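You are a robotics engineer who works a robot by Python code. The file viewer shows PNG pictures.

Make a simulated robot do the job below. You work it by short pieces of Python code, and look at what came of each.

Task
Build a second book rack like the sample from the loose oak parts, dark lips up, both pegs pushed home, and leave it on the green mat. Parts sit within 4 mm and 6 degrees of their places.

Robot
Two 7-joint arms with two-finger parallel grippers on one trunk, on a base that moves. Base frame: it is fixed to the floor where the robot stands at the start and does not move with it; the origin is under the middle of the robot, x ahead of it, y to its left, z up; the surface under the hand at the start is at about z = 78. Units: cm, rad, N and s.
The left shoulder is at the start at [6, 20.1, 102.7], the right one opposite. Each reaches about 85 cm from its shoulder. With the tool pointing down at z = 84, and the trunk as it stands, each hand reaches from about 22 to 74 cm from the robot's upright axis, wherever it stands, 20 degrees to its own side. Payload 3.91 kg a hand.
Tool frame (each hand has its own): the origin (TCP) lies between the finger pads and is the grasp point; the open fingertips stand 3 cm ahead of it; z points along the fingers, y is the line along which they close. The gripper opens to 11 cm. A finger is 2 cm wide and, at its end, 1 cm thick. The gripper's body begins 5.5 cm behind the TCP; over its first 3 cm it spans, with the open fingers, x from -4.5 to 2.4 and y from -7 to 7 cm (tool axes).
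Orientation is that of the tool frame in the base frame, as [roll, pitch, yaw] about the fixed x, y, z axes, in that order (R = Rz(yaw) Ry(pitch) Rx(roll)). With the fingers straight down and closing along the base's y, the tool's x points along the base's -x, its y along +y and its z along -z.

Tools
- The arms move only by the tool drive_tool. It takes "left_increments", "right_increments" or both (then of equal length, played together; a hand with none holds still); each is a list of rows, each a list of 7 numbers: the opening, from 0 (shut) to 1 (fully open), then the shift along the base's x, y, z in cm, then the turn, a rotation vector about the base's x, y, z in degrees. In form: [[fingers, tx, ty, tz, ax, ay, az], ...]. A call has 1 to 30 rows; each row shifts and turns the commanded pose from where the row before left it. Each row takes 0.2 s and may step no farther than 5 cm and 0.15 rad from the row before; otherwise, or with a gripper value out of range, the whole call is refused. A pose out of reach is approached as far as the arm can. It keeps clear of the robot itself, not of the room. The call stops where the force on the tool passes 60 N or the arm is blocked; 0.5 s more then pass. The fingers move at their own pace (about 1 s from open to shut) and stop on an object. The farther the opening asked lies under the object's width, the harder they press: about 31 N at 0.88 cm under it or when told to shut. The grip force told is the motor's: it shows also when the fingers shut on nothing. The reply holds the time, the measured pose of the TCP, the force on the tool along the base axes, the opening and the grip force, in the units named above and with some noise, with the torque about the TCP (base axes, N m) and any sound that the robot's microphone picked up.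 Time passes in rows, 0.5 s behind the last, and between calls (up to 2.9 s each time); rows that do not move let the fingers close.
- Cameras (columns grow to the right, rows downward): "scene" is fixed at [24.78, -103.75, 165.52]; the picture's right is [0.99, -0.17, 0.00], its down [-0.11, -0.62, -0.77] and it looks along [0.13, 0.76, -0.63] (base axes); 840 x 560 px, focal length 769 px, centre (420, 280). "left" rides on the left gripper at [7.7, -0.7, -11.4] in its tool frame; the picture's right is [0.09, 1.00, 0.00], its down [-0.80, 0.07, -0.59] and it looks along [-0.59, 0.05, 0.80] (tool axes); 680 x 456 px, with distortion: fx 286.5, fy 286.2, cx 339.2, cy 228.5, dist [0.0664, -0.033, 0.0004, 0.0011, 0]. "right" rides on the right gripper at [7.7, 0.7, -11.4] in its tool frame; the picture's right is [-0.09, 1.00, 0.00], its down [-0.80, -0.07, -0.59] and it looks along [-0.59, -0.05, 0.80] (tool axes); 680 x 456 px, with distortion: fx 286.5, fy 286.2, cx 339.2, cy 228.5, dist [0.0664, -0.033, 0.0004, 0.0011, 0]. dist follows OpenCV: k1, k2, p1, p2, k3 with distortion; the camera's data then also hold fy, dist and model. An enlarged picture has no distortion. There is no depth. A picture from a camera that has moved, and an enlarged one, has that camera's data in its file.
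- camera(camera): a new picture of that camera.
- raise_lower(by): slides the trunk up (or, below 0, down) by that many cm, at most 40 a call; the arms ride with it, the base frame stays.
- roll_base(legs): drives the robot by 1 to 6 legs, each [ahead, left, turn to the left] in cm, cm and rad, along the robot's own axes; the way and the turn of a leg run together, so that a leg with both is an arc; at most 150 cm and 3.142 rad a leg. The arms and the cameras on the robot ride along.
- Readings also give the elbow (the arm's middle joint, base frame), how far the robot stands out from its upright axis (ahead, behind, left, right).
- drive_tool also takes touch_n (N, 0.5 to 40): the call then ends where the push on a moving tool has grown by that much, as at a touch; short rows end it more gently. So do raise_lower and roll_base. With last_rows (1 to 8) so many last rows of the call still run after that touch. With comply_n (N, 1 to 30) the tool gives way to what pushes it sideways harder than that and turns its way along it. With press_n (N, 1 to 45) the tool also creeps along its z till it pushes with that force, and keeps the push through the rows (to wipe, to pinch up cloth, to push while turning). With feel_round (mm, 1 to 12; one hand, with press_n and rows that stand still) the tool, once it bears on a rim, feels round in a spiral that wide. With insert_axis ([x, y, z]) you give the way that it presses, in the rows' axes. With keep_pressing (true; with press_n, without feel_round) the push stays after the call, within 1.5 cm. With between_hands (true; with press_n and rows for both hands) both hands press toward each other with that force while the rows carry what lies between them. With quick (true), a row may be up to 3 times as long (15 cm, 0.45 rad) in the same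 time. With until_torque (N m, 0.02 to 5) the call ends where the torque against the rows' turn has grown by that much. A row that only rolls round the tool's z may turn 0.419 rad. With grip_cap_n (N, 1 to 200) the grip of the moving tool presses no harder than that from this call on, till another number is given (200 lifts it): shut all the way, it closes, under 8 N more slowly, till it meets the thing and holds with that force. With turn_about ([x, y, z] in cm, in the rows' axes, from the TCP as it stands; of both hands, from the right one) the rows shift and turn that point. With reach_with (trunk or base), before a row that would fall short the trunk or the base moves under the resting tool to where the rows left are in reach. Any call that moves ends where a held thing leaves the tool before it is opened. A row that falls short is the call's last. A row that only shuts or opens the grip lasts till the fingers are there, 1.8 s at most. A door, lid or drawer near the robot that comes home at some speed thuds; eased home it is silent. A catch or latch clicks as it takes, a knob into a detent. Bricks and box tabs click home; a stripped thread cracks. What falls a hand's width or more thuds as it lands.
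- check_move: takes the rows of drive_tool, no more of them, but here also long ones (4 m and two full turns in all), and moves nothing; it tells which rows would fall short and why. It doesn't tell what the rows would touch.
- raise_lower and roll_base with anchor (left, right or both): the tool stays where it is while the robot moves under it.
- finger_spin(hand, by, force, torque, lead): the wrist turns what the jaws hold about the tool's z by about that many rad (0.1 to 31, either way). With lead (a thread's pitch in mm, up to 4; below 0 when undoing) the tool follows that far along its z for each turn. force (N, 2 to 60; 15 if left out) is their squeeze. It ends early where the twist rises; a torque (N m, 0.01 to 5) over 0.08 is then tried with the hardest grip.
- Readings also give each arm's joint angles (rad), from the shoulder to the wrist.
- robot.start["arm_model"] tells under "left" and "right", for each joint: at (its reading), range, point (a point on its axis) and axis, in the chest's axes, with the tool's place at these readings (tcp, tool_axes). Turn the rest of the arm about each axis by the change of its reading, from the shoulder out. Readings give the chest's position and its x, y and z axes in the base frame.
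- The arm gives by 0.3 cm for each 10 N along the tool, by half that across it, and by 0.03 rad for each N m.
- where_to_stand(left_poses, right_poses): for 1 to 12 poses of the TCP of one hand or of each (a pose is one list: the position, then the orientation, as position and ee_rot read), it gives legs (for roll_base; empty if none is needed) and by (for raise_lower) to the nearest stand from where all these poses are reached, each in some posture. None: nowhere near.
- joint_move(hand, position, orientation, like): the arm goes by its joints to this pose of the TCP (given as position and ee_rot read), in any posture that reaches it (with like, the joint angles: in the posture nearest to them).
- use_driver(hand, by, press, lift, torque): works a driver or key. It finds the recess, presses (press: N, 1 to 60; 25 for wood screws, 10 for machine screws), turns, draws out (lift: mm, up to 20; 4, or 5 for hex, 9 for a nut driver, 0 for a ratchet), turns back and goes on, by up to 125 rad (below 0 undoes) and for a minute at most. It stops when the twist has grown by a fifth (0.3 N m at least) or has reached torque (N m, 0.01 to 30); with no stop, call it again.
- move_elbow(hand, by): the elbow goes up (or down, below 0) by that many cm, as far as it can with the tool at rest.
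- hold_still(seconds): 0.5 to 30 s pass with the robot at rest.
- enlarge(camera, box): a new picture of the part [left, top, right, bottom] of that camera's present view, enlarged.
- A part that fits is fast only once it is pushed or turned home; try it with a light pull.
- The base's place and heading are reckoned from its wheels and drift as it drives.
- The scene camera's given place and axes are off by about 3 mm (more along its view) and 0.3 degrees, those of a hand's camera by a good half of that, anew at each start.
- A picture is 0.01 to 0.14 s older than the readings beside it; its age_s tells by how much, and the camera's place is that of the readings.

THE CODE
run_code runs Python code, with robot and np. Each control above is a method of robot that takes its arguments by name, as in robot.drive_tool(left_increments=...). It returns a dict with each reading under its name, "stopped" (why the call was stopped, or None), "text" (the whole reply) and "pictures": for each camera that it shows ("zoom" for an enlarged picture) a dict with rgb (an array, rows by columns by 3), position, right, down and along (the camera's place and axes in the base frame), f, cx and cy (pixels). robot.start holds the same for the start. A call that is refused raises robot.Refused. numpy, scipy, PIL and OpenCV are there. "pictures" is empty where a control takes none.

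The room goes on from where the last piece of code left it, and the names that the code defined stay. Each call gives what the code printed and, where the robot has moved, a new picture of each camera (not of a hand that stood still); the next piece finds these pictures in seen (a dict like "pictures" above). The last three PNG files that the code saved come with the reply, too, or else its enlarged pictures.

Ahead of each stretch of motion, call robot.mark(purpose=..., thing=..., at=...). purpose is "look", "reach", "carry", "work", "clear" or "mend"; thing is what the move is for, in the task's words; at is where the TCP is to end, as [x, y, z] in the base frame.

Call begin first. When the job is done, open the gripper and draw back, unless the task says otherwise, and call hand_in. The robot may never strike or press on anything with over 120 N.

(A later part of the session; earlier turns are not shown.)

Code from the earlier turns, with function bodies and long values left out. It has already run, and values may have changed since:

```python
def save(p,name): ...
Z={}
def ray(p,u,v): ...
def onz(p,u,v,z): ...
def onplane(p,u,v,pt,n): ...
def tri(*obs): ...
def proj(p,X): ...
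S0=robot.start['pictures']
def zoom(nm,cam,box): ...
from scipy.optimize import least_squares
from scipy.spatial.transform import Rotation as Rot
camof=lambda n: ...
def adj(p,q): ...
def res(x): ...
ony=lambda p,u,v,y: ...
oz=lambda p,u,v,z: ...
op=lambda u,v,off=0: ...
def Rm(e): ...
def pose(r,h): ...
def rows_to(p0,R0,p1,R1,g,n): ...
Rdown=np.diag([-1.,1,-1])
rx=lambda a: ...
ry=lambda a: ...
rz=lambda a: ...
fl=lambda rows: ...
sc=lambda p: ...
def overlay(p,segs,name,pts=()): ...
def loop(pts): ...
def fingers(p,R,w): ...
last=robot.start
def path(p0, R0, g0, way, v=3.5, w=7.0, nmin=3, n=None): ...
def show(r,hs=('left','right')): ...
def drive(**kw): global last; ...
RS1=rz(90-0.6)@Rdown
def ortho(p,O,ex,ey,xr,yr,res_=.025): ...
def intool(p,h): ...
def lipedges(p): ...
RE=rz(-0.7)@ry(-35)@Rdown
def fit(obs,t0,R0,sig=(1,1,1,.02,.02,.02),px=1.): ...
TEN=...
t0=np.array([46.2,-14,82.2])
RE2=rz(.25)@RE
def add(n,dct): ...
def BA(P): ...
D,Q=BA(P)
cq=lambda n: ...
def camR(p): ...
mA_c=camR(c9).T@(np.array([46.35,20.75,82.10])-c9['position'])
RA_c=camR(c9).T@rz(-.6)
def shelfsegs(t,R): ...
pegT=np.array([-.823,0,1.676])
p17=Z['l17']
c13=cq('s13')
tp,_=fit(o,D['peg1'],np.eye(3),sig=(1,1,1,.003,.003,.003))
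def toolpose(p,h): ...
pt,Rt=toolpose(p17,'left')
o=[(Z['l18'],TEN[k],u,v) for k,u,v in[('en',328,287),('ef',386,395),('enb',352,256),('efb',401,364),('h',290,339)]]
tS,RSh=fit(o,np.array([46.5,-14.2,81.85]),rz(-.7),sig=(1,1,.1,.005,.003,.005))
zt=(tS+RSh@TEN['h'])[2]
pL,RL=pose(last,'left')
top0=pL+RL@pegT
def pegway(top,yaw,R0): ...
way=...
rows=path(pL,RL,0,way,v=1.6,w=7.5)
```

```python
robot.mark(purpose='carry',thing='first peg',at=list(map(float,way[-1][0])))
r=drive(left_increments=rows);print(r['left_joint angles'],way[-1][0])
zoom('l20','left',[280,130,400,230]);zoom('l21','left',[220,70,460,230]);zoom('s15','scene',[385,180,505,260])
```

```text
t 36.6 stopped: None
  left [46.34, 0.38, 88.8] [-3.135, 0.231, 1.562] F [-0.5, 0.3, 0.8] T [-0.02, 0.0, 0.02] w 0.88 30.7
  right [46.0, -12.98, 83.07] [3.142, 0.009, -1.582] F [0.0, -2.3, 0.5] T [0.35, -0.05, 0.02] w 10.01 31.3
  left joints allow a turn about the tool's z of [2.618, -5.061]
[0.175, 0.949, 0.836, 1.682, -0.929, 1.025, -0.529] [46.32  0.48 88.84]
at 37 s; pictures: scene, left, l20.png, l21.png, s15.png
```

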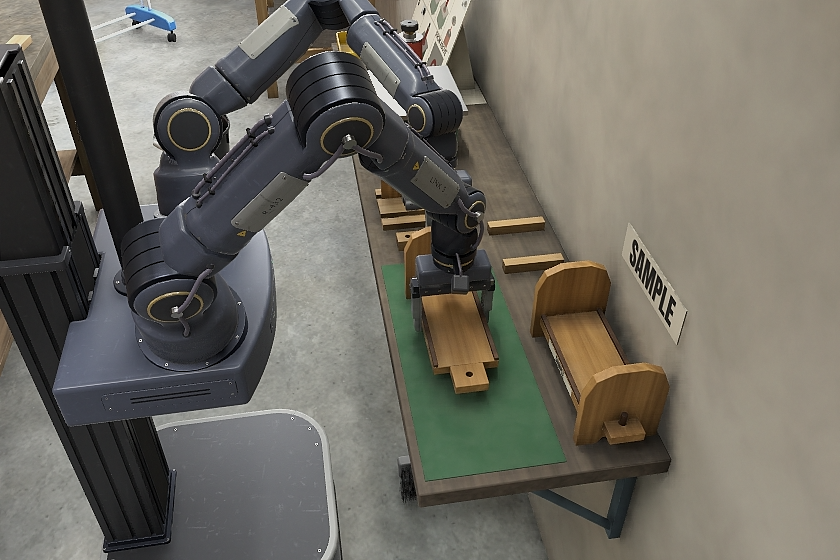

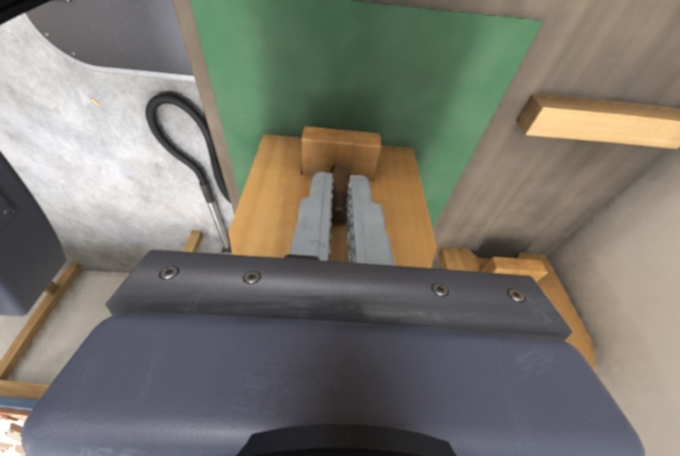

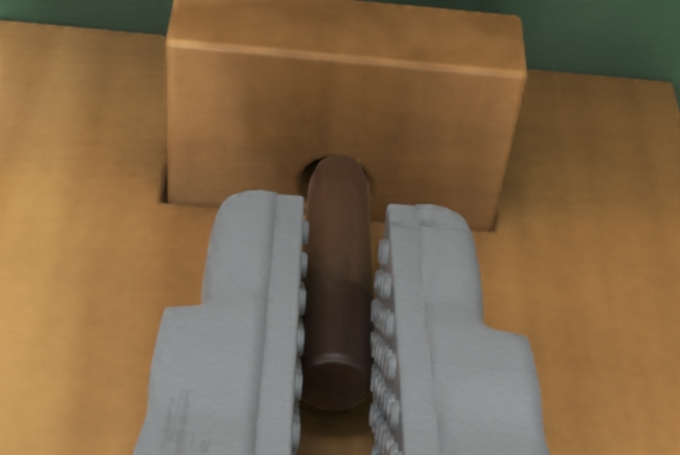

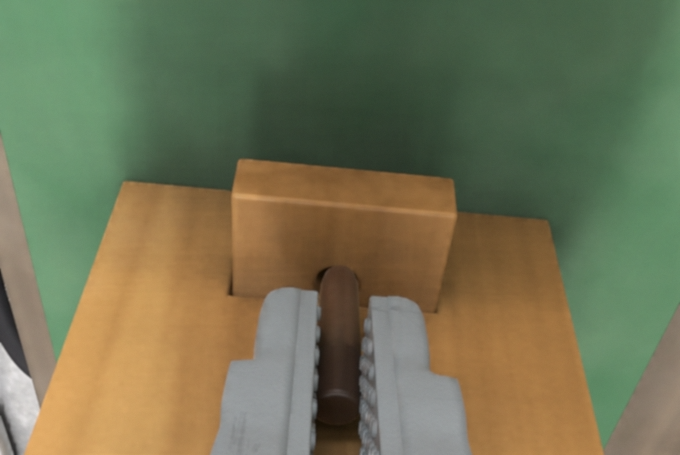

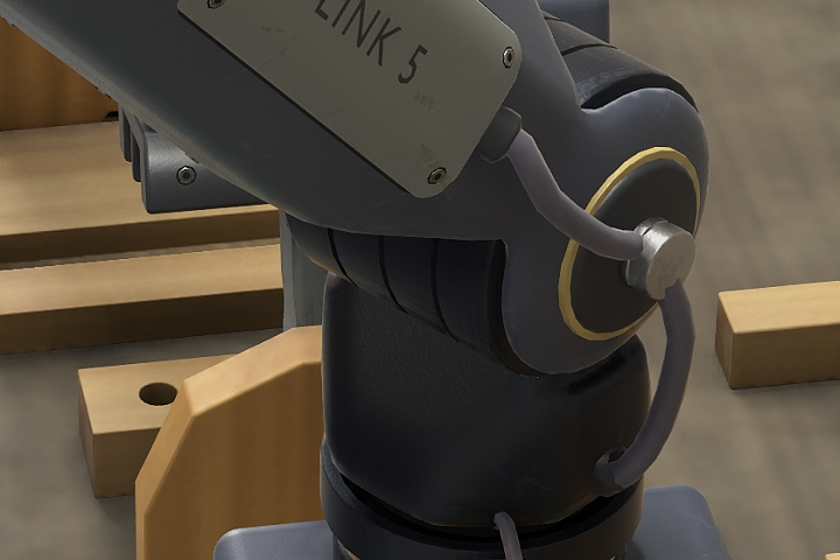

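```python
p19,p20,p21=Z['l19'],Z['l20'],Z['l21']
topw=oz(p19,335.5,382,82.28);top_c=camR(p19).T@(topw-p19['position']);up_c=camR(p19).T@[0,0,1]
print('top at pick',topw,'block',oz(p19,225,126,80.08),oz(p19,470,151,80.08),'dist',np.linalg.norm(top_c))
pt,Rt=toolpose(p19,'left');print('in tool',Rt.T@(topw-pt))
top=p20['position']+camR(p20)@top_c;up=camR(p20)@up_c;print('top',top,'up',up*100)
print('tip',ony(p20,339,155,top[1]+.35))
o=[(p20,TEN[k],u,v) for k,u,v in[('en',166,42),('ef',527,74)]]+[(p21,TEN[k],u,v) for k,u,v in[('en',231,195),('ef',457,215),('enb',238,159),('efb',453,178)]]+[(p21,(-6,12,-3.6),123,180),(p21,(6,12,-3.6),548,219)]
for sz in(1,.02):
    tS,RSh=fit(o,np.array([46.4,-14.0,81.85]),rz(-.7),sig=(1,1,sz,.01,.01,.01));hole=tS+RSh@TEN['h'];print('hole',hole,'d',hole-top)
    print('seen hole',oz(p20,337,180,hole[2]),'face',oz(p20,167,202,hole[2]+.1),oz(p20,491,231,hole[2]+.1))
```

```text
top at pick [43.17 12.38 82.28] block [41.23 10.83 80.08] [41.28 13.78 80.08] dist 15.77634472338861
in tool [-1.01  0.07  1.7 ]
top [46.4  -0.99 87.44] up [ -0.35  -0.18 100.  ]
tip [46.32 -0.64 83.5 ]
 fit [ 46.17 -14.59  81.39] drot [ 1.22  0.08 -0.01] res [ 0.1 -0.5 -0.2 -0.2  0.5 -0.5 -0.2 -0.3 -0.1  0.2 -0.2  1.  -0.6  0.8
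  0.7  0.1]
hole [46.33 -2.06 82.36] d [-0.07 -1.07 -5.08]
seen hole [46.37 -1.96 82.36] face [43.81 -2.54 82.46] [48.82 -2.63 82.46]
 fit [ 46.16 -14.5   81.81] drot [ 0.14  0.1  -0.03] res [-1.4 -1.5  1.7 -0.8 -0.5 -1.1  1.  -0.7 -0.9  0.4  0.6  1.3 -2.3  3.8
  1.6  3.4]
hole [46.32 -1.96 82.54] d [-0.07 -0.97 -4.9 ]
seen hole [46.36 -1.81 82.54] face [43.83 -2.39 82.64] [48.78 -2.48 82.64]
at 37 s; pictures: none, as the robot has not moved
```

```python
robot.mark(purpose='carry',thing='first peg',at=[46.3,-.48,87.8])
r=drive(left_increments=[[0,-.02,-.35,-.1,0,0,0],[0,-.02,-.35,-.15,0,0,0],[0,-.01,-.15,-.2,0,0,0],[0,0,0,-.2,0,0,0],[0,0,0,-.15,0,0,0]],touch_n=4)
zoom('l22','left',[280,130,400,230])
```

```text
t 37.9 stopped: None
  left [46.36, -0.4, 88.09] [-3.135, 0.231, 1.564] F [0.9, 2.9, 0.0] T [0.04, 0.0, -0.02] w 0.88 31.2
  right [46.0, -13.01, 83.07] [3.142, 0.009, -1.582] F [-0.1, -3.4, 0.5] T [0.32, -0.02, 0.0] w 10.01 31.3
  left joints allow a turn about the tool's z of [2.618, -4.887]
at 38 s; pictures: scene, left, l22.png
```

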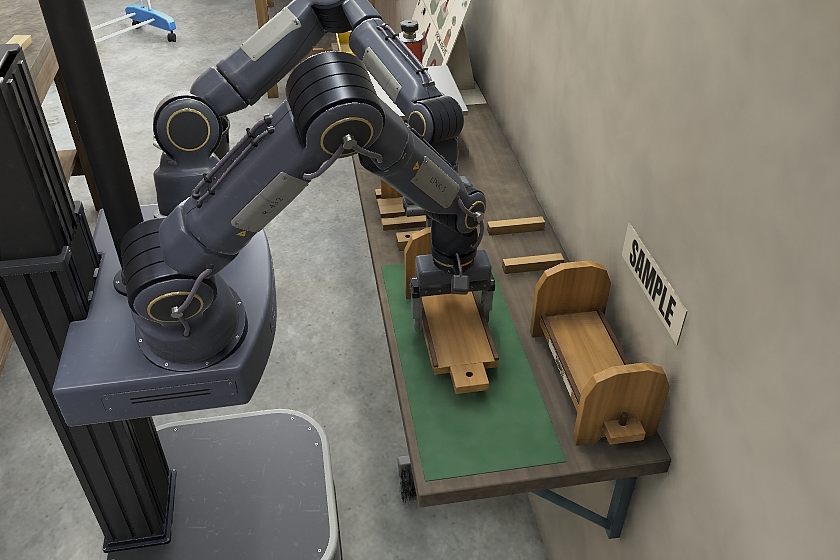

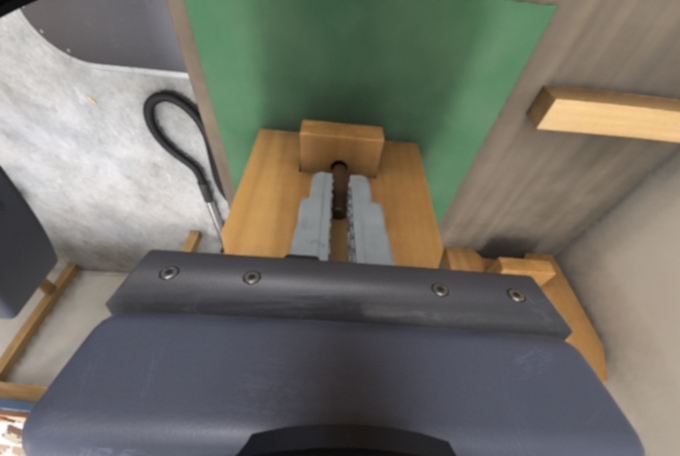

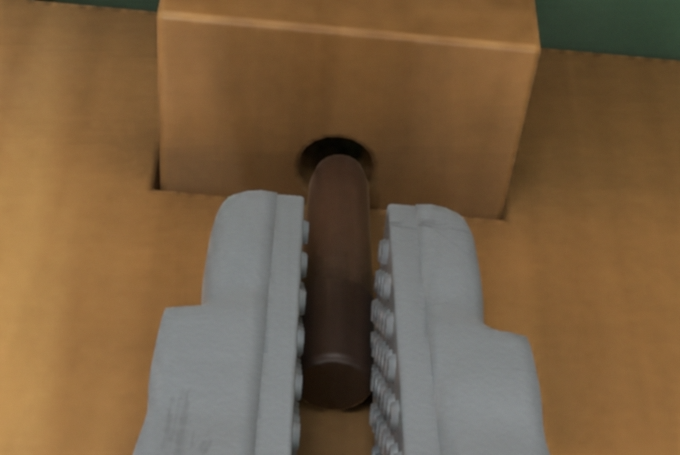

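```python
robot.mark(purpose='work',thing='first peg',at=[46.3,-.4,85.85])
r=drive(left_increments=[[0,-.04,.02,-.1,0,0,0]]+[[0,0,0,-.2,0,0,0]]*9+[[0,0,0,-.1,0,0,0]]*4,touch_n=12)
zoom('l23','left',[270,115,410,235])
```

```text
t 40.7 stopped: stopped in row 11 (left hand): the force on the tool changed by as much as was asked; the commanded pose now lies on the row's line, as far along as the tool got
  left [46.25, -0.42, 86.72] [-3.135, 0.231, 1.564] F [0.8, 1.2, -1.0] T [-0.02, -0.03, -0.02] w 0.88 31.1
  right [45.99, -12.97, 83.07] [3.142, 0.009, -1.582] F [0.3, -0.4, -2.0] T [0.12, -0.05, 0.04] w 10.01 31.2
  left joints allow a turn about the tool's z of [2.618, -4.887]
  stopped in row 11 (left hand) the force on the tool changed by as much as was asked; the commanded pose now lies on the row's line, as far along as the tool got
at 41 s; pictures: scene, left, l23.png
```

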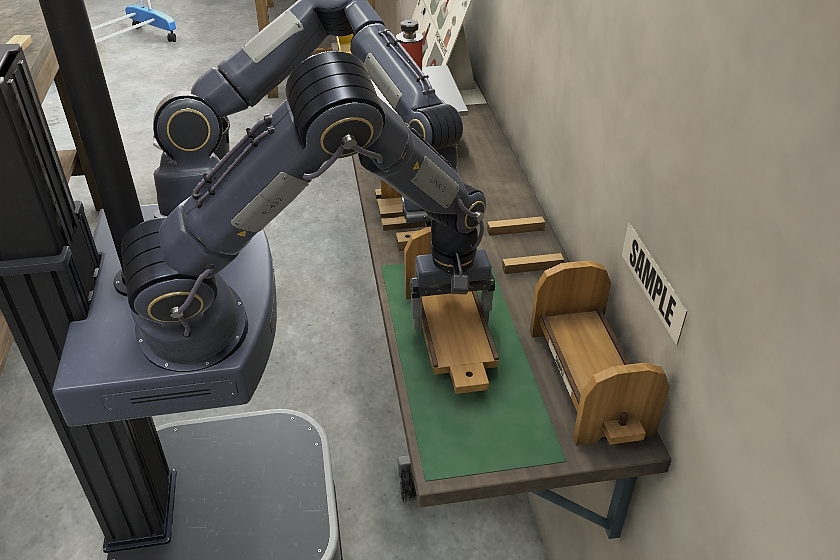

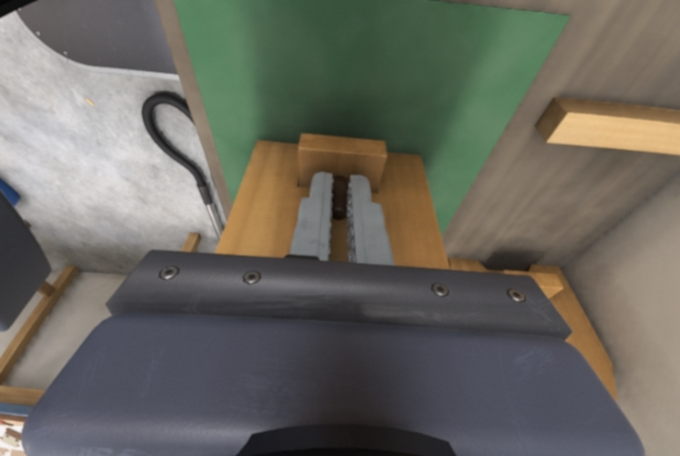

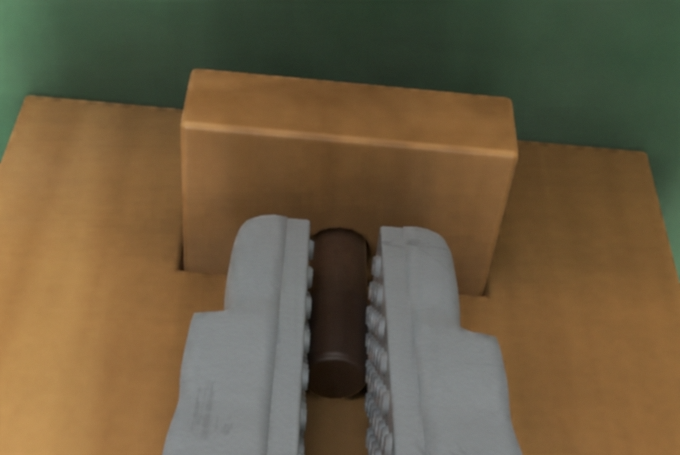

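```python
r=drive(left_increments=[[0,0,0,-.2,0,0,0]]*3+[[0,0,0,-.13,0,0,0]]*9,touch_n=30)
zoom('l24','left',[270,115,410,235])
```

```text
t 43.4 stopped: None
  left [46.25, -0.33, 85.9] [-3.138, 0.237, 1.56] F [-1.2, 6.2, 21.7] T [-0.01, 0.04, -0.01] w 0.88 31.0
  right [46.08, -12.84, 83.08] [3.14, 0.001, -1.584] F [0.0, -2.2, 0.7] T [-0.1, -0.02, -0.07] w 10.01 30.9
  left joints allow a turn about the tool's z of [2.618, -5.061]
  heard snap
at 43 s; pictures: scene, left, l24.png
```

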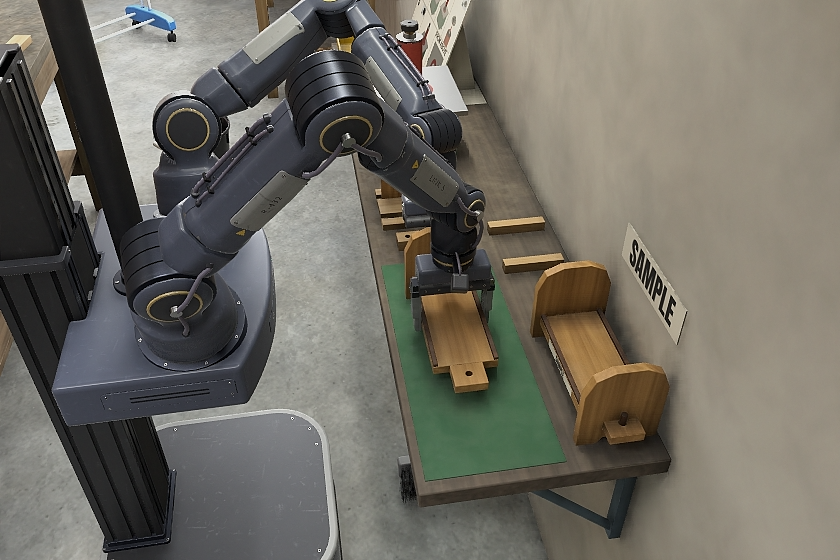

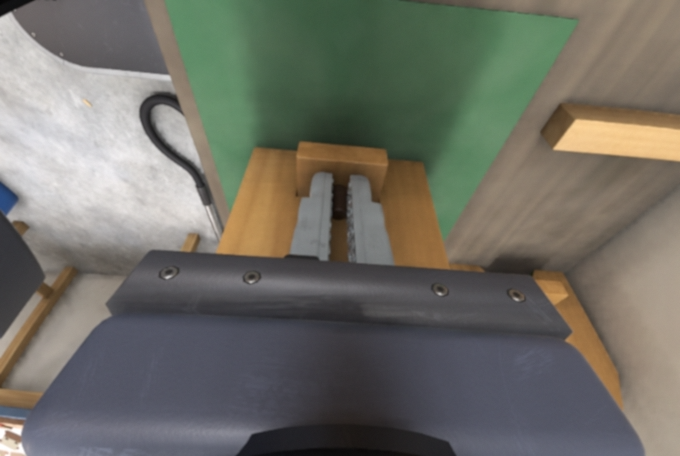

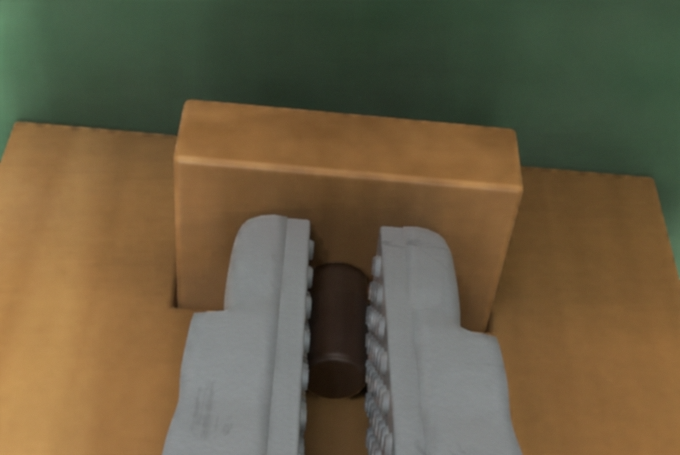

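```python
robot.mark(purpose='work',thing='first peg, light pull to check',at=[46.25,-.35,86.05])
r=drive(left_increments=[[0,0,.02,.4,0,0,0],[0,0,.02,.4,0,0,0],[0,0,0,.2,0,0,0],[0,0,0,.13,0,0,0],[0]*7,[0]*7])
zoom('l25','left',[270,115,410,235])
```

```text
t 44.6 stopped: None
  left [46.23, -0.4, 86.03] [-3.135, 0.226, 1.562] F [-0.2, 1.6, -2.5] T [0.13, -0.05, 0.02] w 0.88 30.8
  right [46.1, -12.84, 83.07] [-3.141, 0.009, -1.582] F [-0.2, -1.4, -0.7] T [0.16, -0.01, 0.04] w 10.01 30.3
  left_mean force [0.1, 0.52, -2.22]
  right_mean force [-0.37, -0.48, -1.16]
  left joints allow a turn about the tool's z of [2.618, -5.061]
at 45 s; pictures: scene, l25.png
```

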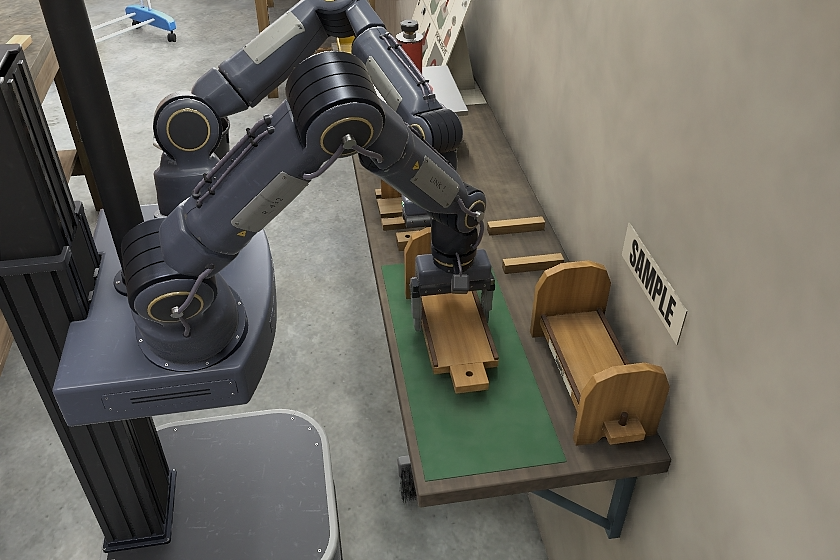

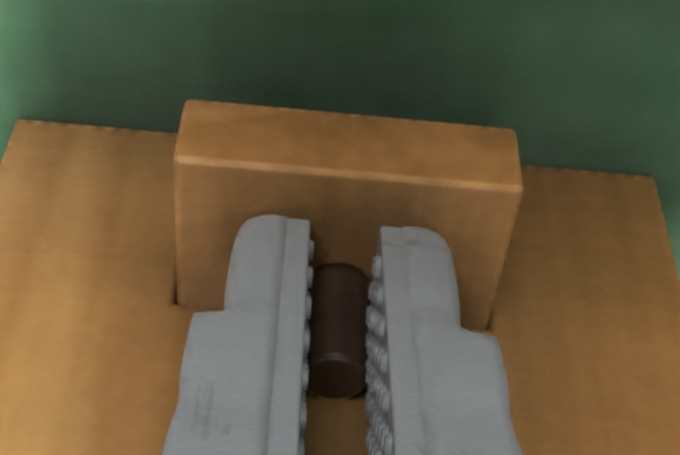

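```python
print('sander corner',tri((S0['left'],455,108),(S0['scene'],369,119)))
pL,RL=pose(last,'left')
gB=np.array([42.7,27.9,87.45]);preB=gB-8.5*RE[:,2]
back=pL+[0,3,3.5]
rows1=[[.28,0,0,0,0,0,0]]+path(pL,RL,.28,[(back,RL,.3)],v=2.5)
rows2=path(back,RL,.3,[([43,10,94.5],rz(-55)@ry(-19)@Rdown,.35),([37.5,21,97],rz(-12)@ry(-29)@Rdown,.41),(preB+[-.9,-.6,1.8],ry(2)@RE,.41),(preB,RE,.41)],v=3,w=7.5)
print(len(rows2),robot.check_move(left_increments=rows1+rows2)['text'])
robot.mark(purpose='clear',thing='first peg',at=list(map(float,back)))
r=drive(left_increments=rows1)
zoom('l26','left',[260,100,420,220])
robot.mark(purpose='reach',thing='second oak end panel',at=list(map(float,gB)))
r=drive(left_increments=rows2);print(r['left_joint angles'],preB)
zoom('l27','left',[130,0,480,280])
```

```text
sander corner (array([39.19, 38.72, 91.63]), np.float64(0.43072875878626077))
16 every row is in reach
t 46.6 stopped: None
  left [46.23, 2.56, 89.51] [-3.133, 0.235, 1.565] F [0.7, 0.1, -0.2] T [0.0, -0.01, 0.01] w 3.38 0.1
  right [46.05, -12.81, 82.94] [3.141, 0.006, -1.584] F [0.3, -0.3, -2.3] T [0.12, 0.0, -0.02] w 10.01 30.9
  left joints allow a turn about the tool's z of [2.618, -5.061]
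t 50.2 stopped: None
  left [37.93, 28.03, 94.29] [-3.138, 0.619, 3.134] F [-0.9, 0.3, 0.5] T [-0.02, 0.02, -0.03] w 4.49 0.1
  right [46.04, -12.79, 82.95] [3.141, 0.006, -1.584] F [1.1, -0.6, -1.4] T [0.11, -0.02, 0.03] w 10.01 31.6
  left joints allow a turn about the tool's z of [3.665, -4.712]
[1.04, -0.026, 0.799, 2.423, -1.126, 0.12, 0.726] [37.82 27.96 94.41]
at 50 s; pictures: scene, left, l26.png, l27.png
```

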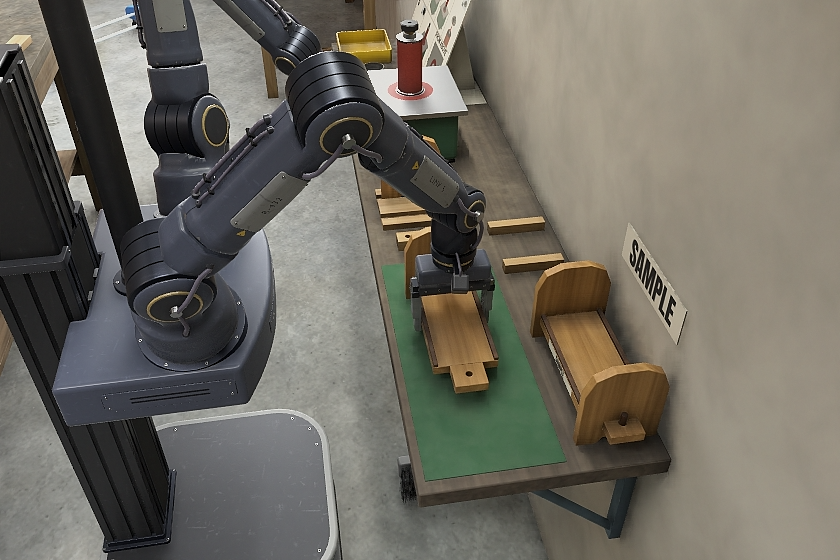

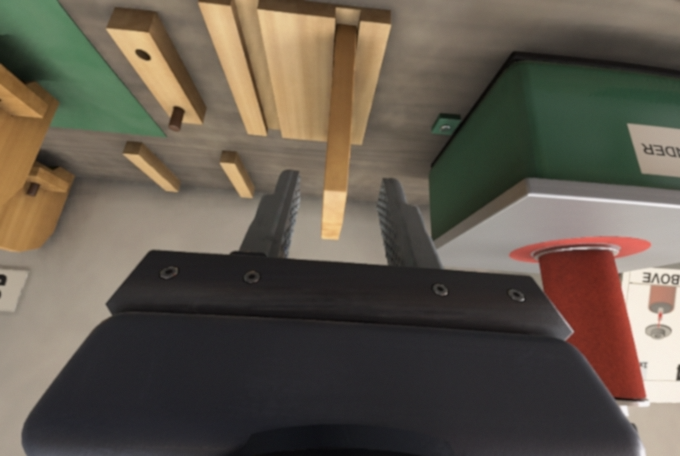

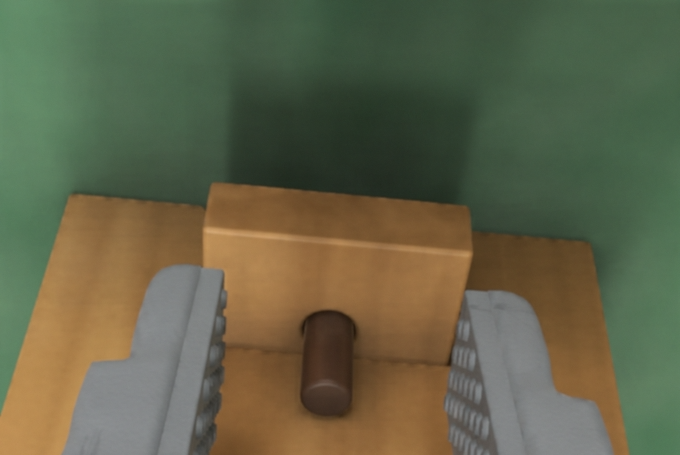

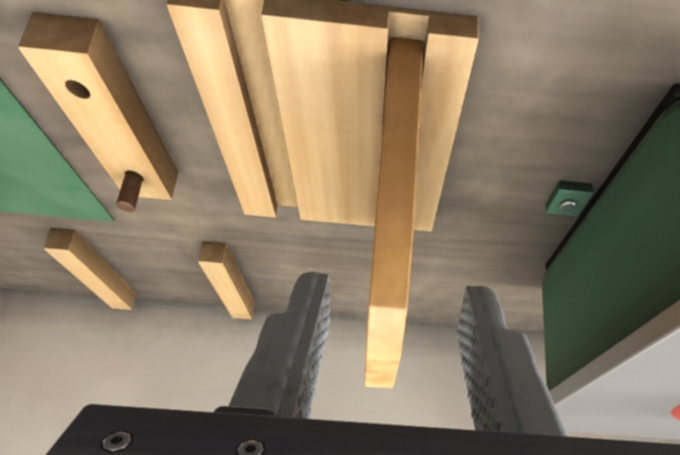

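```python
print('platform front',[onz(S0['scene'],u,v,87) for u,v in[(272,280),(268,330),(245,390)]])
pR,RR=pose(last,'right')
cen=pR+[0,-1.2,0];way=[]
for k in range(1,13):
    a_=15*k;s_=np.sin(np.radians(a_));z=min(83.0+.9*k,84.6,83.55+.5*(12-k))
    way.append((np.array([cen[0]+.1*k/12-4.5*s_,cen[1],z])+rz(-a_)@[0,1.2,0],rz(-a_)@RS1,0))
rows=path(pR,RS1,0,[(pR+[0,0,.7],RS1,0)]+way,v=1.2,w=7.8)
print(len(rows),np.abs(np.array(rows)).max(0),robot.check_move(right_increments=rows)['text'])
if max(onz(S0['scene'],u,v,87)[0] for u,v in[(272,280),(268,330),(245,390)])<23:
    robot.mark(purpose='carry',thing='shelf with first end panel',at=list(map(float,way[-1][0])))
    r=drive(right_increments=rows);print(r['right_joint angles'],way[-1][0])
    zoom('r9','right',[140,0,520,275]);print(lipedges(Z['r9']));zoom('s16','scene',[400,270,520,410]);zoom('l28','left',[0,0,300,280])
```

```text
platform front [array([17.59, -4.86, 87.  ]), array([ 16.73, -16.71,  87.  ]), array([ 13.38, -28.39,  87.  ])]
26 [0.   0.5  0.16 0.48 0.   0.   7.69] every row is in reach
t 55.9 stopped: None
  left [37.92, 28.02, 94.32] [-3.138, 0.62, 3.131] F [0.4, -0.6, -0.4] T [-0.03, 0.02, 0.0] w 4.49 0.0
  right [46.38, -15.43, 83.57] [-3.138, 0.001, 1.564] F [0.6, -0.8, -5.7] T [0.12, 0.0, -0.01] w 10.01 30.9
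  right joints allow a turn about the tool's z of [2.094, -5.585]
[-0.628, 0.859, -0.7, 1.799, 0.26, 0.679, 1.484] [ 46.14 -15.19  83.55]
[[ 7.3  -4.15  4.18  8.33  0.01]
 [ 4.   -4.14  4.19  8.33  0.02]
 [ 1.5  -4.14  4.2   8.34  0.03]
 [-1.5  -4.13  4.21  8.34  0.04]]
at 56 s; pictures: scene, right, r9.png, s16.png, l28.png
```

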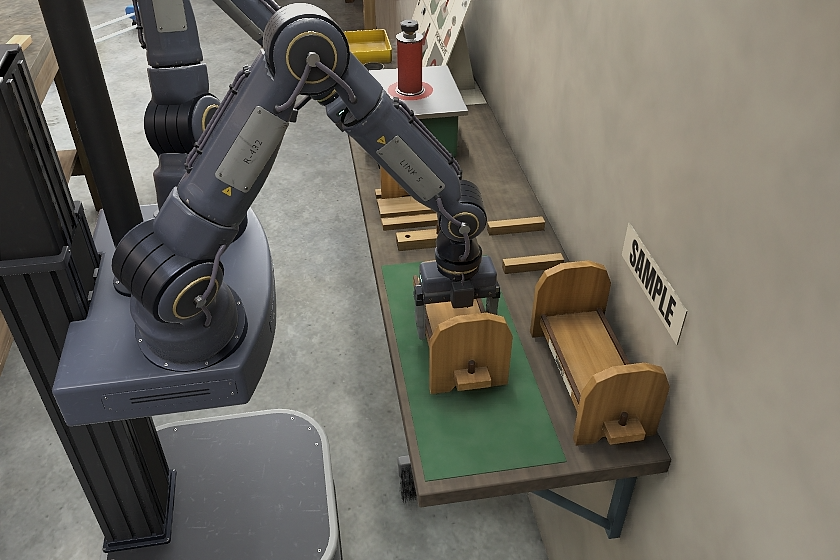

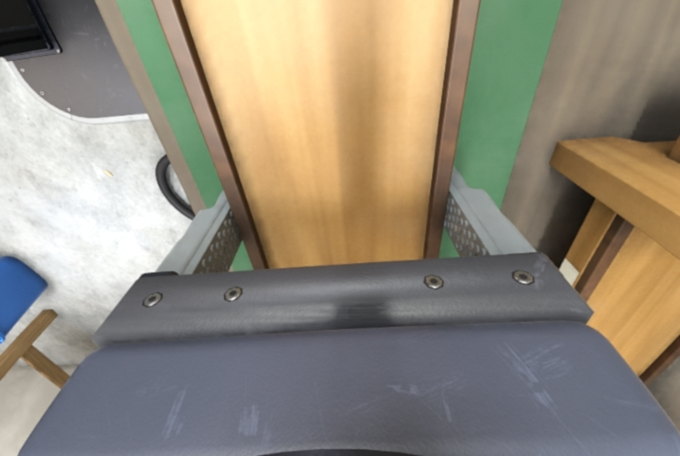

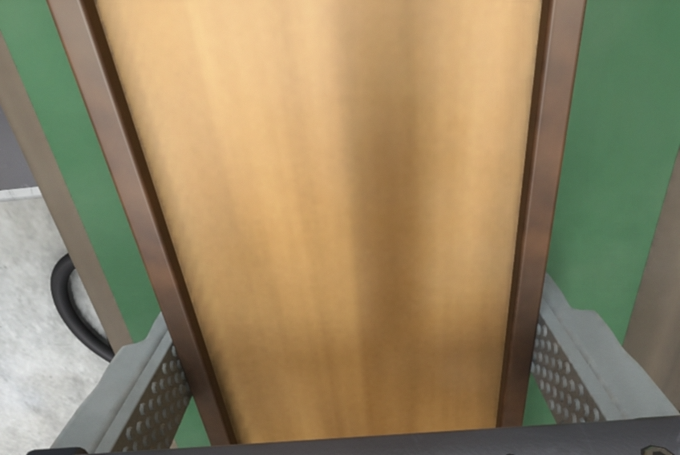

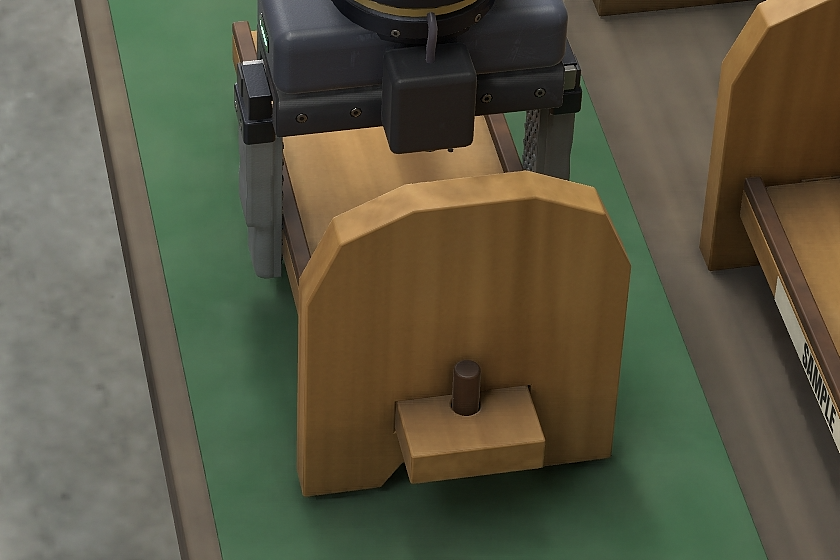

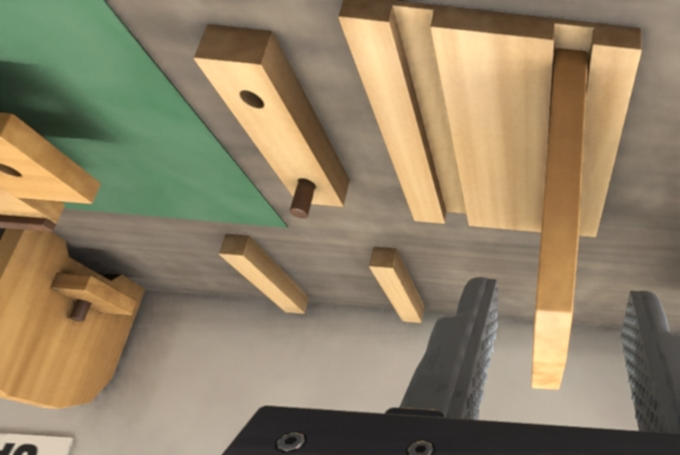

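```python
pL,RL=pose(last,'left')
robot.mark(purpose='reach',thing='second oak end panel',at=list(map(float,gB)))
rows=path(pL,RL,.41,[(pL+[4.8,-.17,-6.85],RE2,.3)],v=2.2)+[[0,0,0,0,0,0,0]]
r=drive(left_increments=rows);print(r['left_joint angles'])
zoom('l29','left',[200,0,480,280]);zoom('l30','left',[0,0,420,280]);zoom('s17','scene',[365,150,455,250])
```

```text
t 58.2 stopped: None
  left [42.65, 27.73, 87.42] [-3.139, 0.606, 3.133] F [0.4, -0.4, 0.7] T [-0.02, 0.03, -0.01] w 1.49 31.6
  right [46.22, -15.28, 83.54] [-3.137, 0.006, 1.557] F [0.5, 0.4, -4.1] T [0.12, -0.02, 0.02] w 10.01 30.9
  left joints allow a turn about the tool's z of [5.411, -2.443]
[1.052, 0.503, 0.922, 2.323, -2.046, 0.524, 1.466]
at 58 s; pictures: scene, left, l29.png, l30.png, s17.png
```

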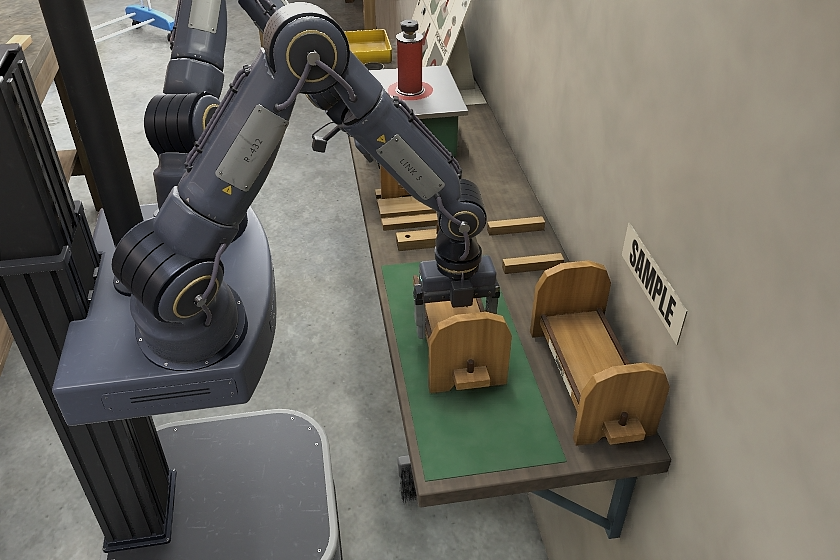

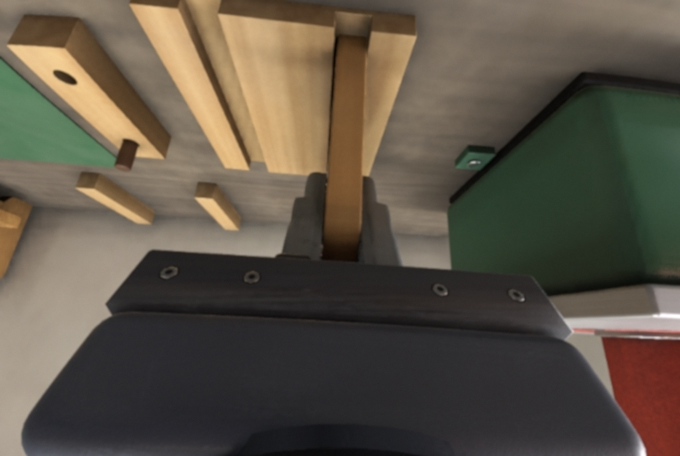

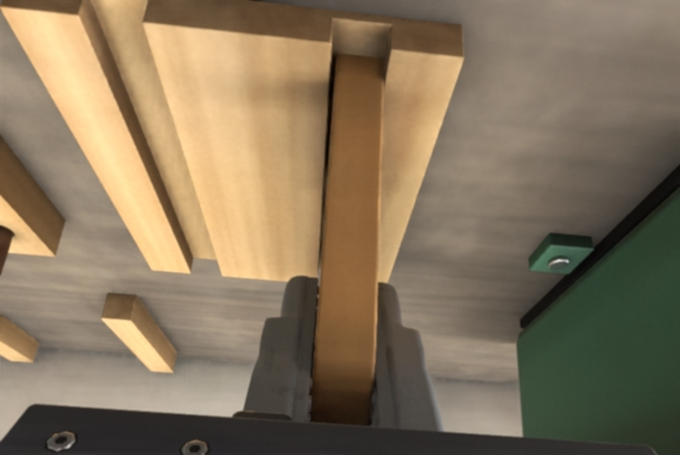

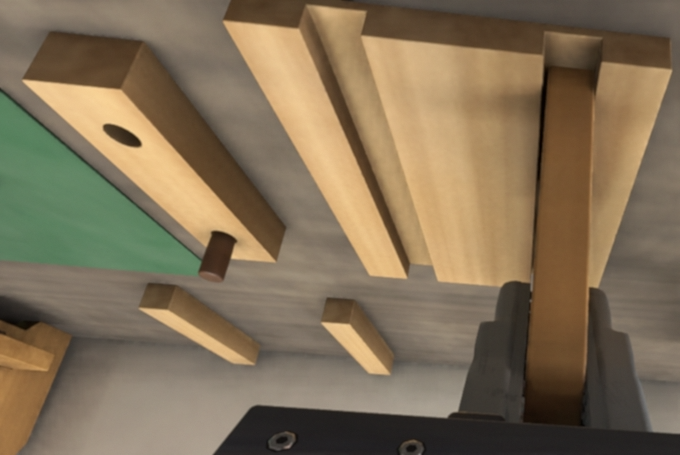

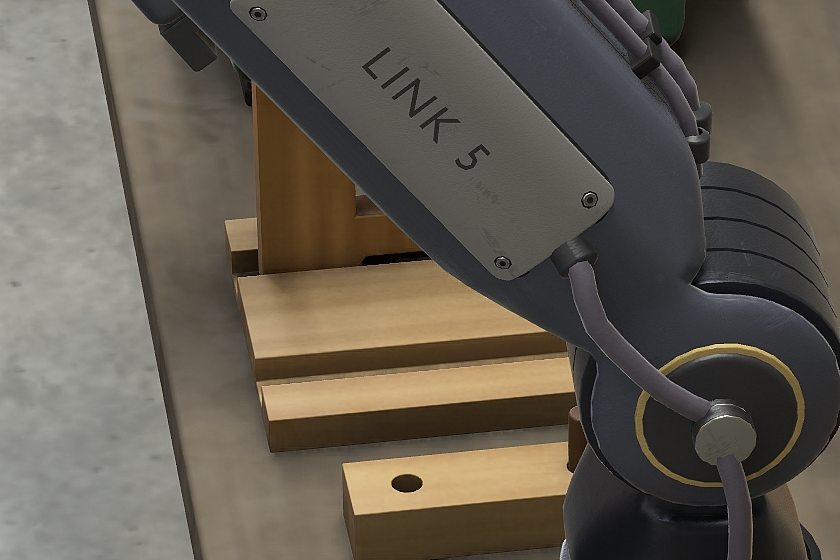

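```python
def campose(obs):
    def rs(q): return np.r_[np.concatenate([proj(adj(p,q),X)-[u+.5,v+.5] for p,X,u,v in obs]),q[:3]/.25,q[3:]/np.radians(.25)]
    s=least_squares(rs,np.zeros(6),loss='soft_l1');print(' cam',s.x[:3],np.degrees(s.x[3:]),np.round(s.fun[:-6],1));return s.x
p30=Z['l30']
q=campose([(p30,D[k],u,v) for k,u,v in[('pb--',22,77),('pb-+',122,88),('pb++',276,262),('pb--b',50,31),('st--',222,20),('st-+',299,27),('st+-',369,276),('st++',407,278),('mid--',361,35),('mid-+',544,54),('peg2',210,277)]])
c30=adj(p30,q);mB_c=camR(c30).T@(np.array([46.46,27.76,82.10])-c30['position']);RB_c=camR(c30).T@rz(-.6)
print(mA_c,mB_c,np.degrees(Rot.from_matrix(RA_c.T@RB_c).as_rotvec()),'foot',oz(c30,548,67,78.42),oz(c30,595,71,78.42))
s0,R0=pose(last,'left')
end=np.array([42.75,2.75,87.7])
way=[(s0+[0,0,2],R0,0),(s0+[0,-3.5,4.6],R0,0),(s0+[0,-10,6.0],R0,0),(np.array([42.7,12.3,93.5]),RE,0),(np.array([42.75,6.8,92.1]),RE,0),(end+[0,1,1.1],RE,0),(end,RE,0)]
rows=path(s0,R0,0,way,v=2.2)
print(len(rows),robot.check_move(left_increments=rows+[[0,0,-5.8,0,0,0,0]])['text'])
```

```text
cam [-0.04  0.03  0.02] [-0.12  0.19  0.01] [-0.   1.1 -0.2 -0.4  0.2  0.1 -1.3 -0.2  1.  -0.4  1.1  0.5  0.3 -0.6
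  1.1 -0.  -0.6 -1.2 -0.9  0.7  0.1  0.2]
[ 0.03 -4.47 19.29] [-0.05 -4.33 19.29] [ 0.14 -0.64  0.04] foot [40.47 27.15 78.42] [40.44 28.67 78.42]
16 every row is in reach
at 58 s; pictures: scene
```

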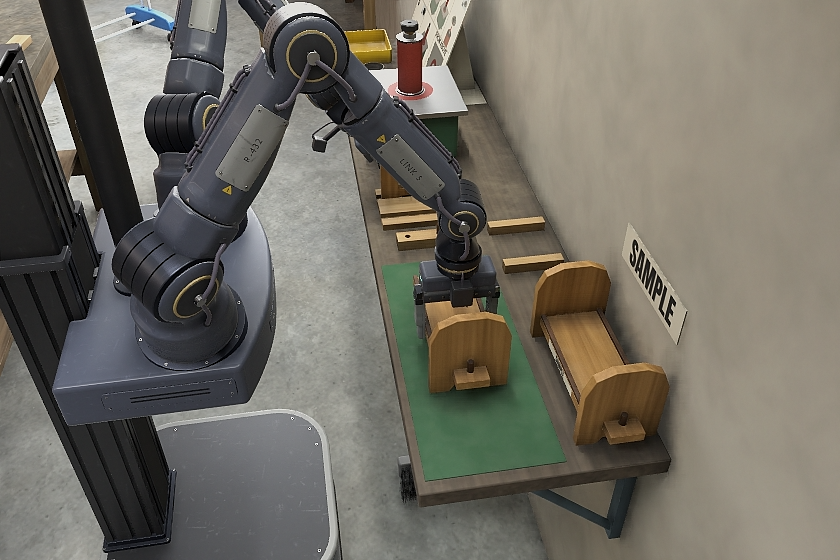

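```python
robot.mark(purpose='carry',thing='second oak end panel',at=list(map(float,end)))
r=drive(left_increments=rows);print(r['left_joint angles'],r['chest position'])
zoom('l31','left',[200,0,480,280]);zoom('l32','left',[180,50,360,190]);zoom('s18','scene',[385,215,520,400])
```

```text
t 61.9 stopped: None
  left [42.77, 2.78, 87.74] [-3.139, 0.611, 3.134] F [-0.1, 0.0, -1.7] T [-0.01, 0.05, 0.0] w 1.49 30.7
  right [46.18, -15.29, 83.47] [-3.137, 0.006, 1.557] F [0.2, -0.8, -4.2] T [0.11, 0.01, 0.0] w 10.01 31.0
  left joints allow a turn about the tool's z of [5.061, -1.396]
[0.087, 0.918, 0.836, 2.178, -1.887, 1.164, 1.963] [0.22, 0.14, 102.69]
at 62 s; pictures: scene, left, l31.png, l32.png, s18.png
```

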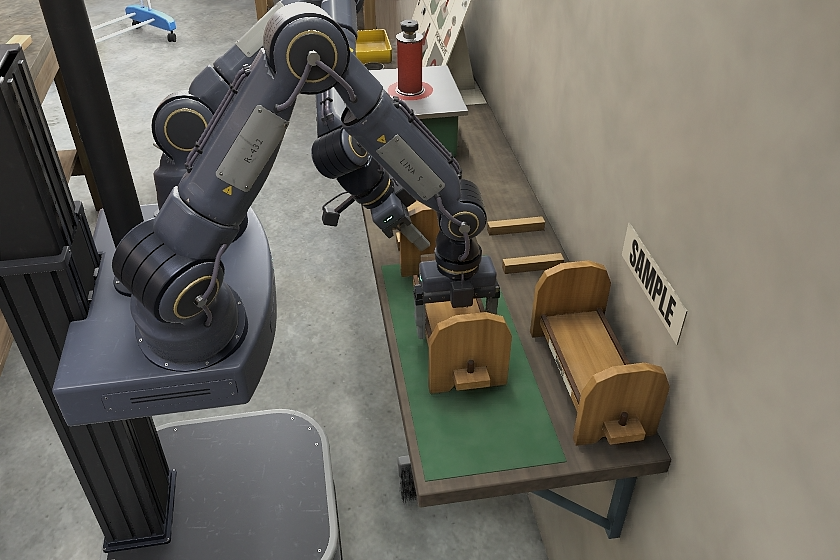

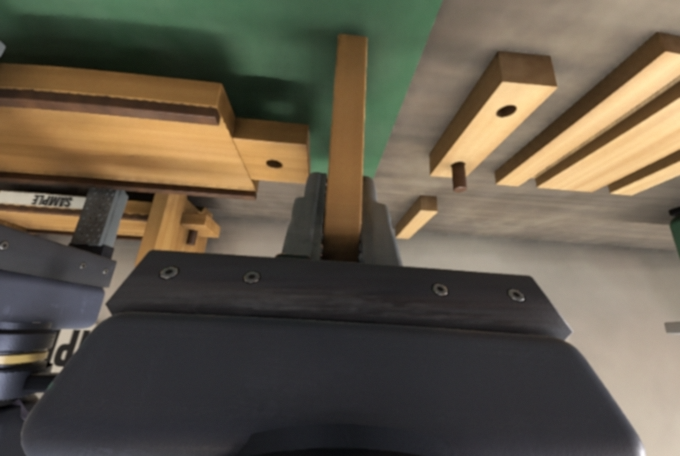

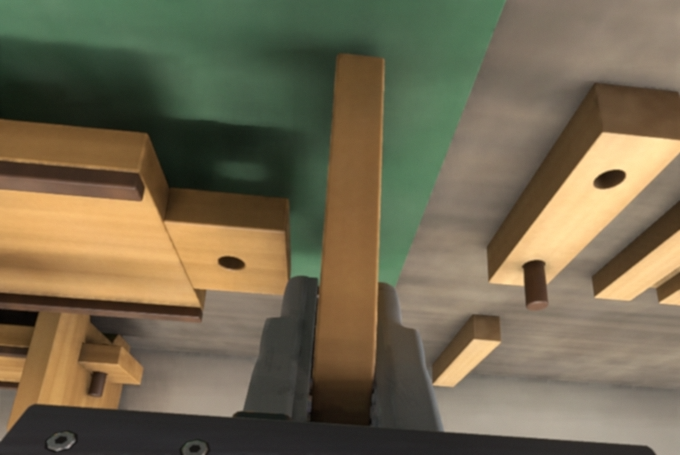

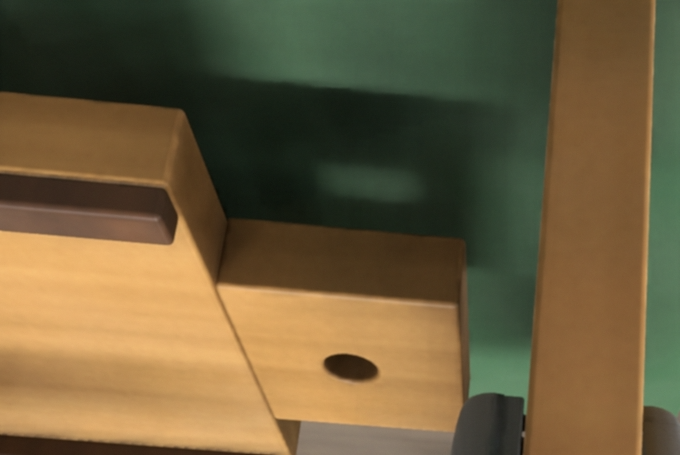

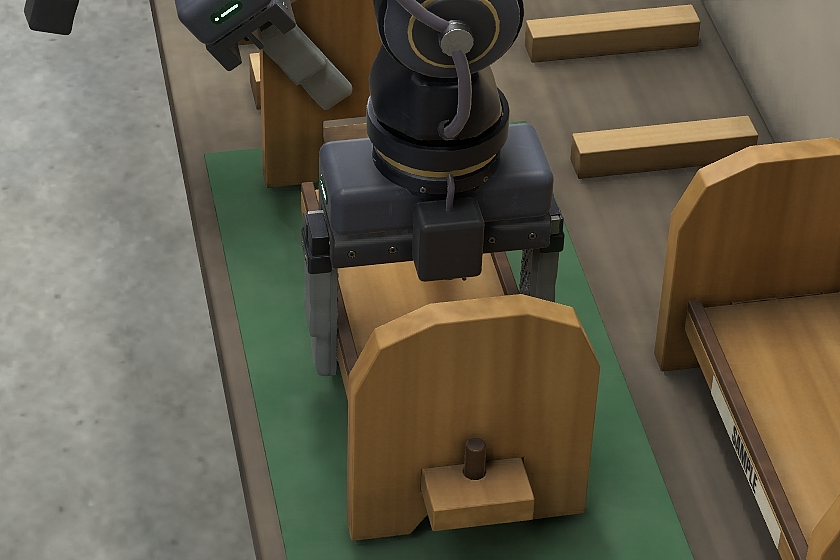

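```python
p31,p32=Z['l31'],Z['l32']
o=[(p32,TEN[k],u,v) for k,u,v in[('rn',216,284),('en',460,304),('rf',275,418),('enb',466,238),('rnb',228,218),('h',350.5,367.5),('snb',183,109),('snt',165,185),('ln',160,216)]]+[(p31,TEN['lf'],200,321)]
tS,RSh=fit(o,t0,rz(-.7),sig=(1,1,1,.01,.01,.01),px=1.5)
mB=p32['position']+camR(p32)@mB_c;RBw=camR(p32)@RA_c
print('mortise',mB,np.degrees(Rot.from_matrix(RBw).as_rotvec()),'tenon tip',tS+RSh@[0,14.8,0],np.degrees(Rot.from_matrix(RSh).as_rotvec()))
print('tip in end frame',RBw.T@(tS+RSh@[0,14.8,0]-mB))
zoom('s19','scene',[392,245,452,290])
```

```text
fit [ 46.8  -14.03  82.26] drot [-0.25  0.5   0.17] res [-2.5 -0.2 -0.5  0.6  0.2 -0.2 -0.2  0.6 -1.8 -0.6  1.  -0.1  0.4  0.3
  2.2 -1.6  0.   0.6  2.4  1.3]
mortise [46.79  2.76 82.6 ] [ 0.01  0.16 -0.55] tenon tip [46.94  0.77 82.2 ] [-0.25  0.49 -0.53]
tip in end frame [ 0.17 -1.99 -0.4 ]
at 62 s; pictures: s19.png
```

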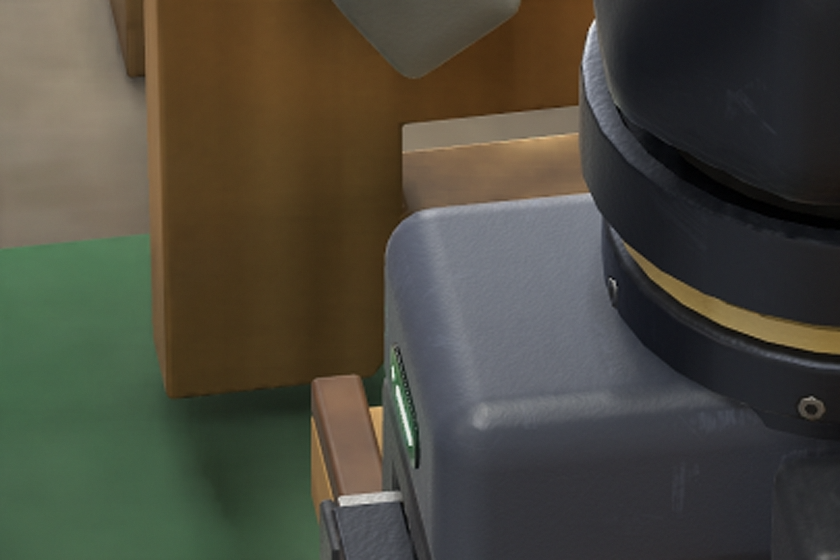

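```python
c19=cq('s19')
m=ony(c19,402,124,2.03)+[2.6,0,-.8];l=ony(c19,311,378,-3.48)+[5,0,-1.3]+[.06,5.5,0];print(m,l,l-m,'foot',ony(c19,169,397,2.06)+[6,0,3.7])
```

```text
[46.48  2.03 82.55] [46.7   2.02 82.14] [ 0.22 -0.01 -0.41] foot [46.48  2.06 82.55]
at 62 s; pictures: none, as the robot has not moved
```

```python
rows=[[0,.12,-.2,-.25,-.1,0,0],[0,.06,-.2,-.13,-.1,0,0],[0,0,-.25,0,0,0,0]]+[[0,-.003,-.25,0,0,0,0]]*4+[[0,-.006,-.5,.002,0,0,0]]*7+[[0,-.002,-.15,0,0,0,0]]*5
robot.mark(purpose='work',thing='second oak end panel onto the shelf tenon',at=[42.9,-2.85,87.35])
r=drive(left_increments=rows,touch_n=5)
zoom('l33','left',[230,20,470,200]);zoom('s20','scene',[385,215,520,400])
```

```text
t 65.9 stopped: None
  left [42.8, -2.93, 87.4] [3.139, 0.61, 3.131] F [-0.4, 2.7, -1.8] T [0.09, 0.06, -0.03] w 1.49 30.9
  right [46.24, -15.54, 83.54] [-3.136, 0.006, 1.561] F [-0.2, -2.9, -5.0] T [0.12, -0.02, 0.16] w 10.01 30.6
  left joints allow a turn about the tool's z of [5.061, -1.047]
at 66 s; pictures: scene, left, l33.png, s20.png
```

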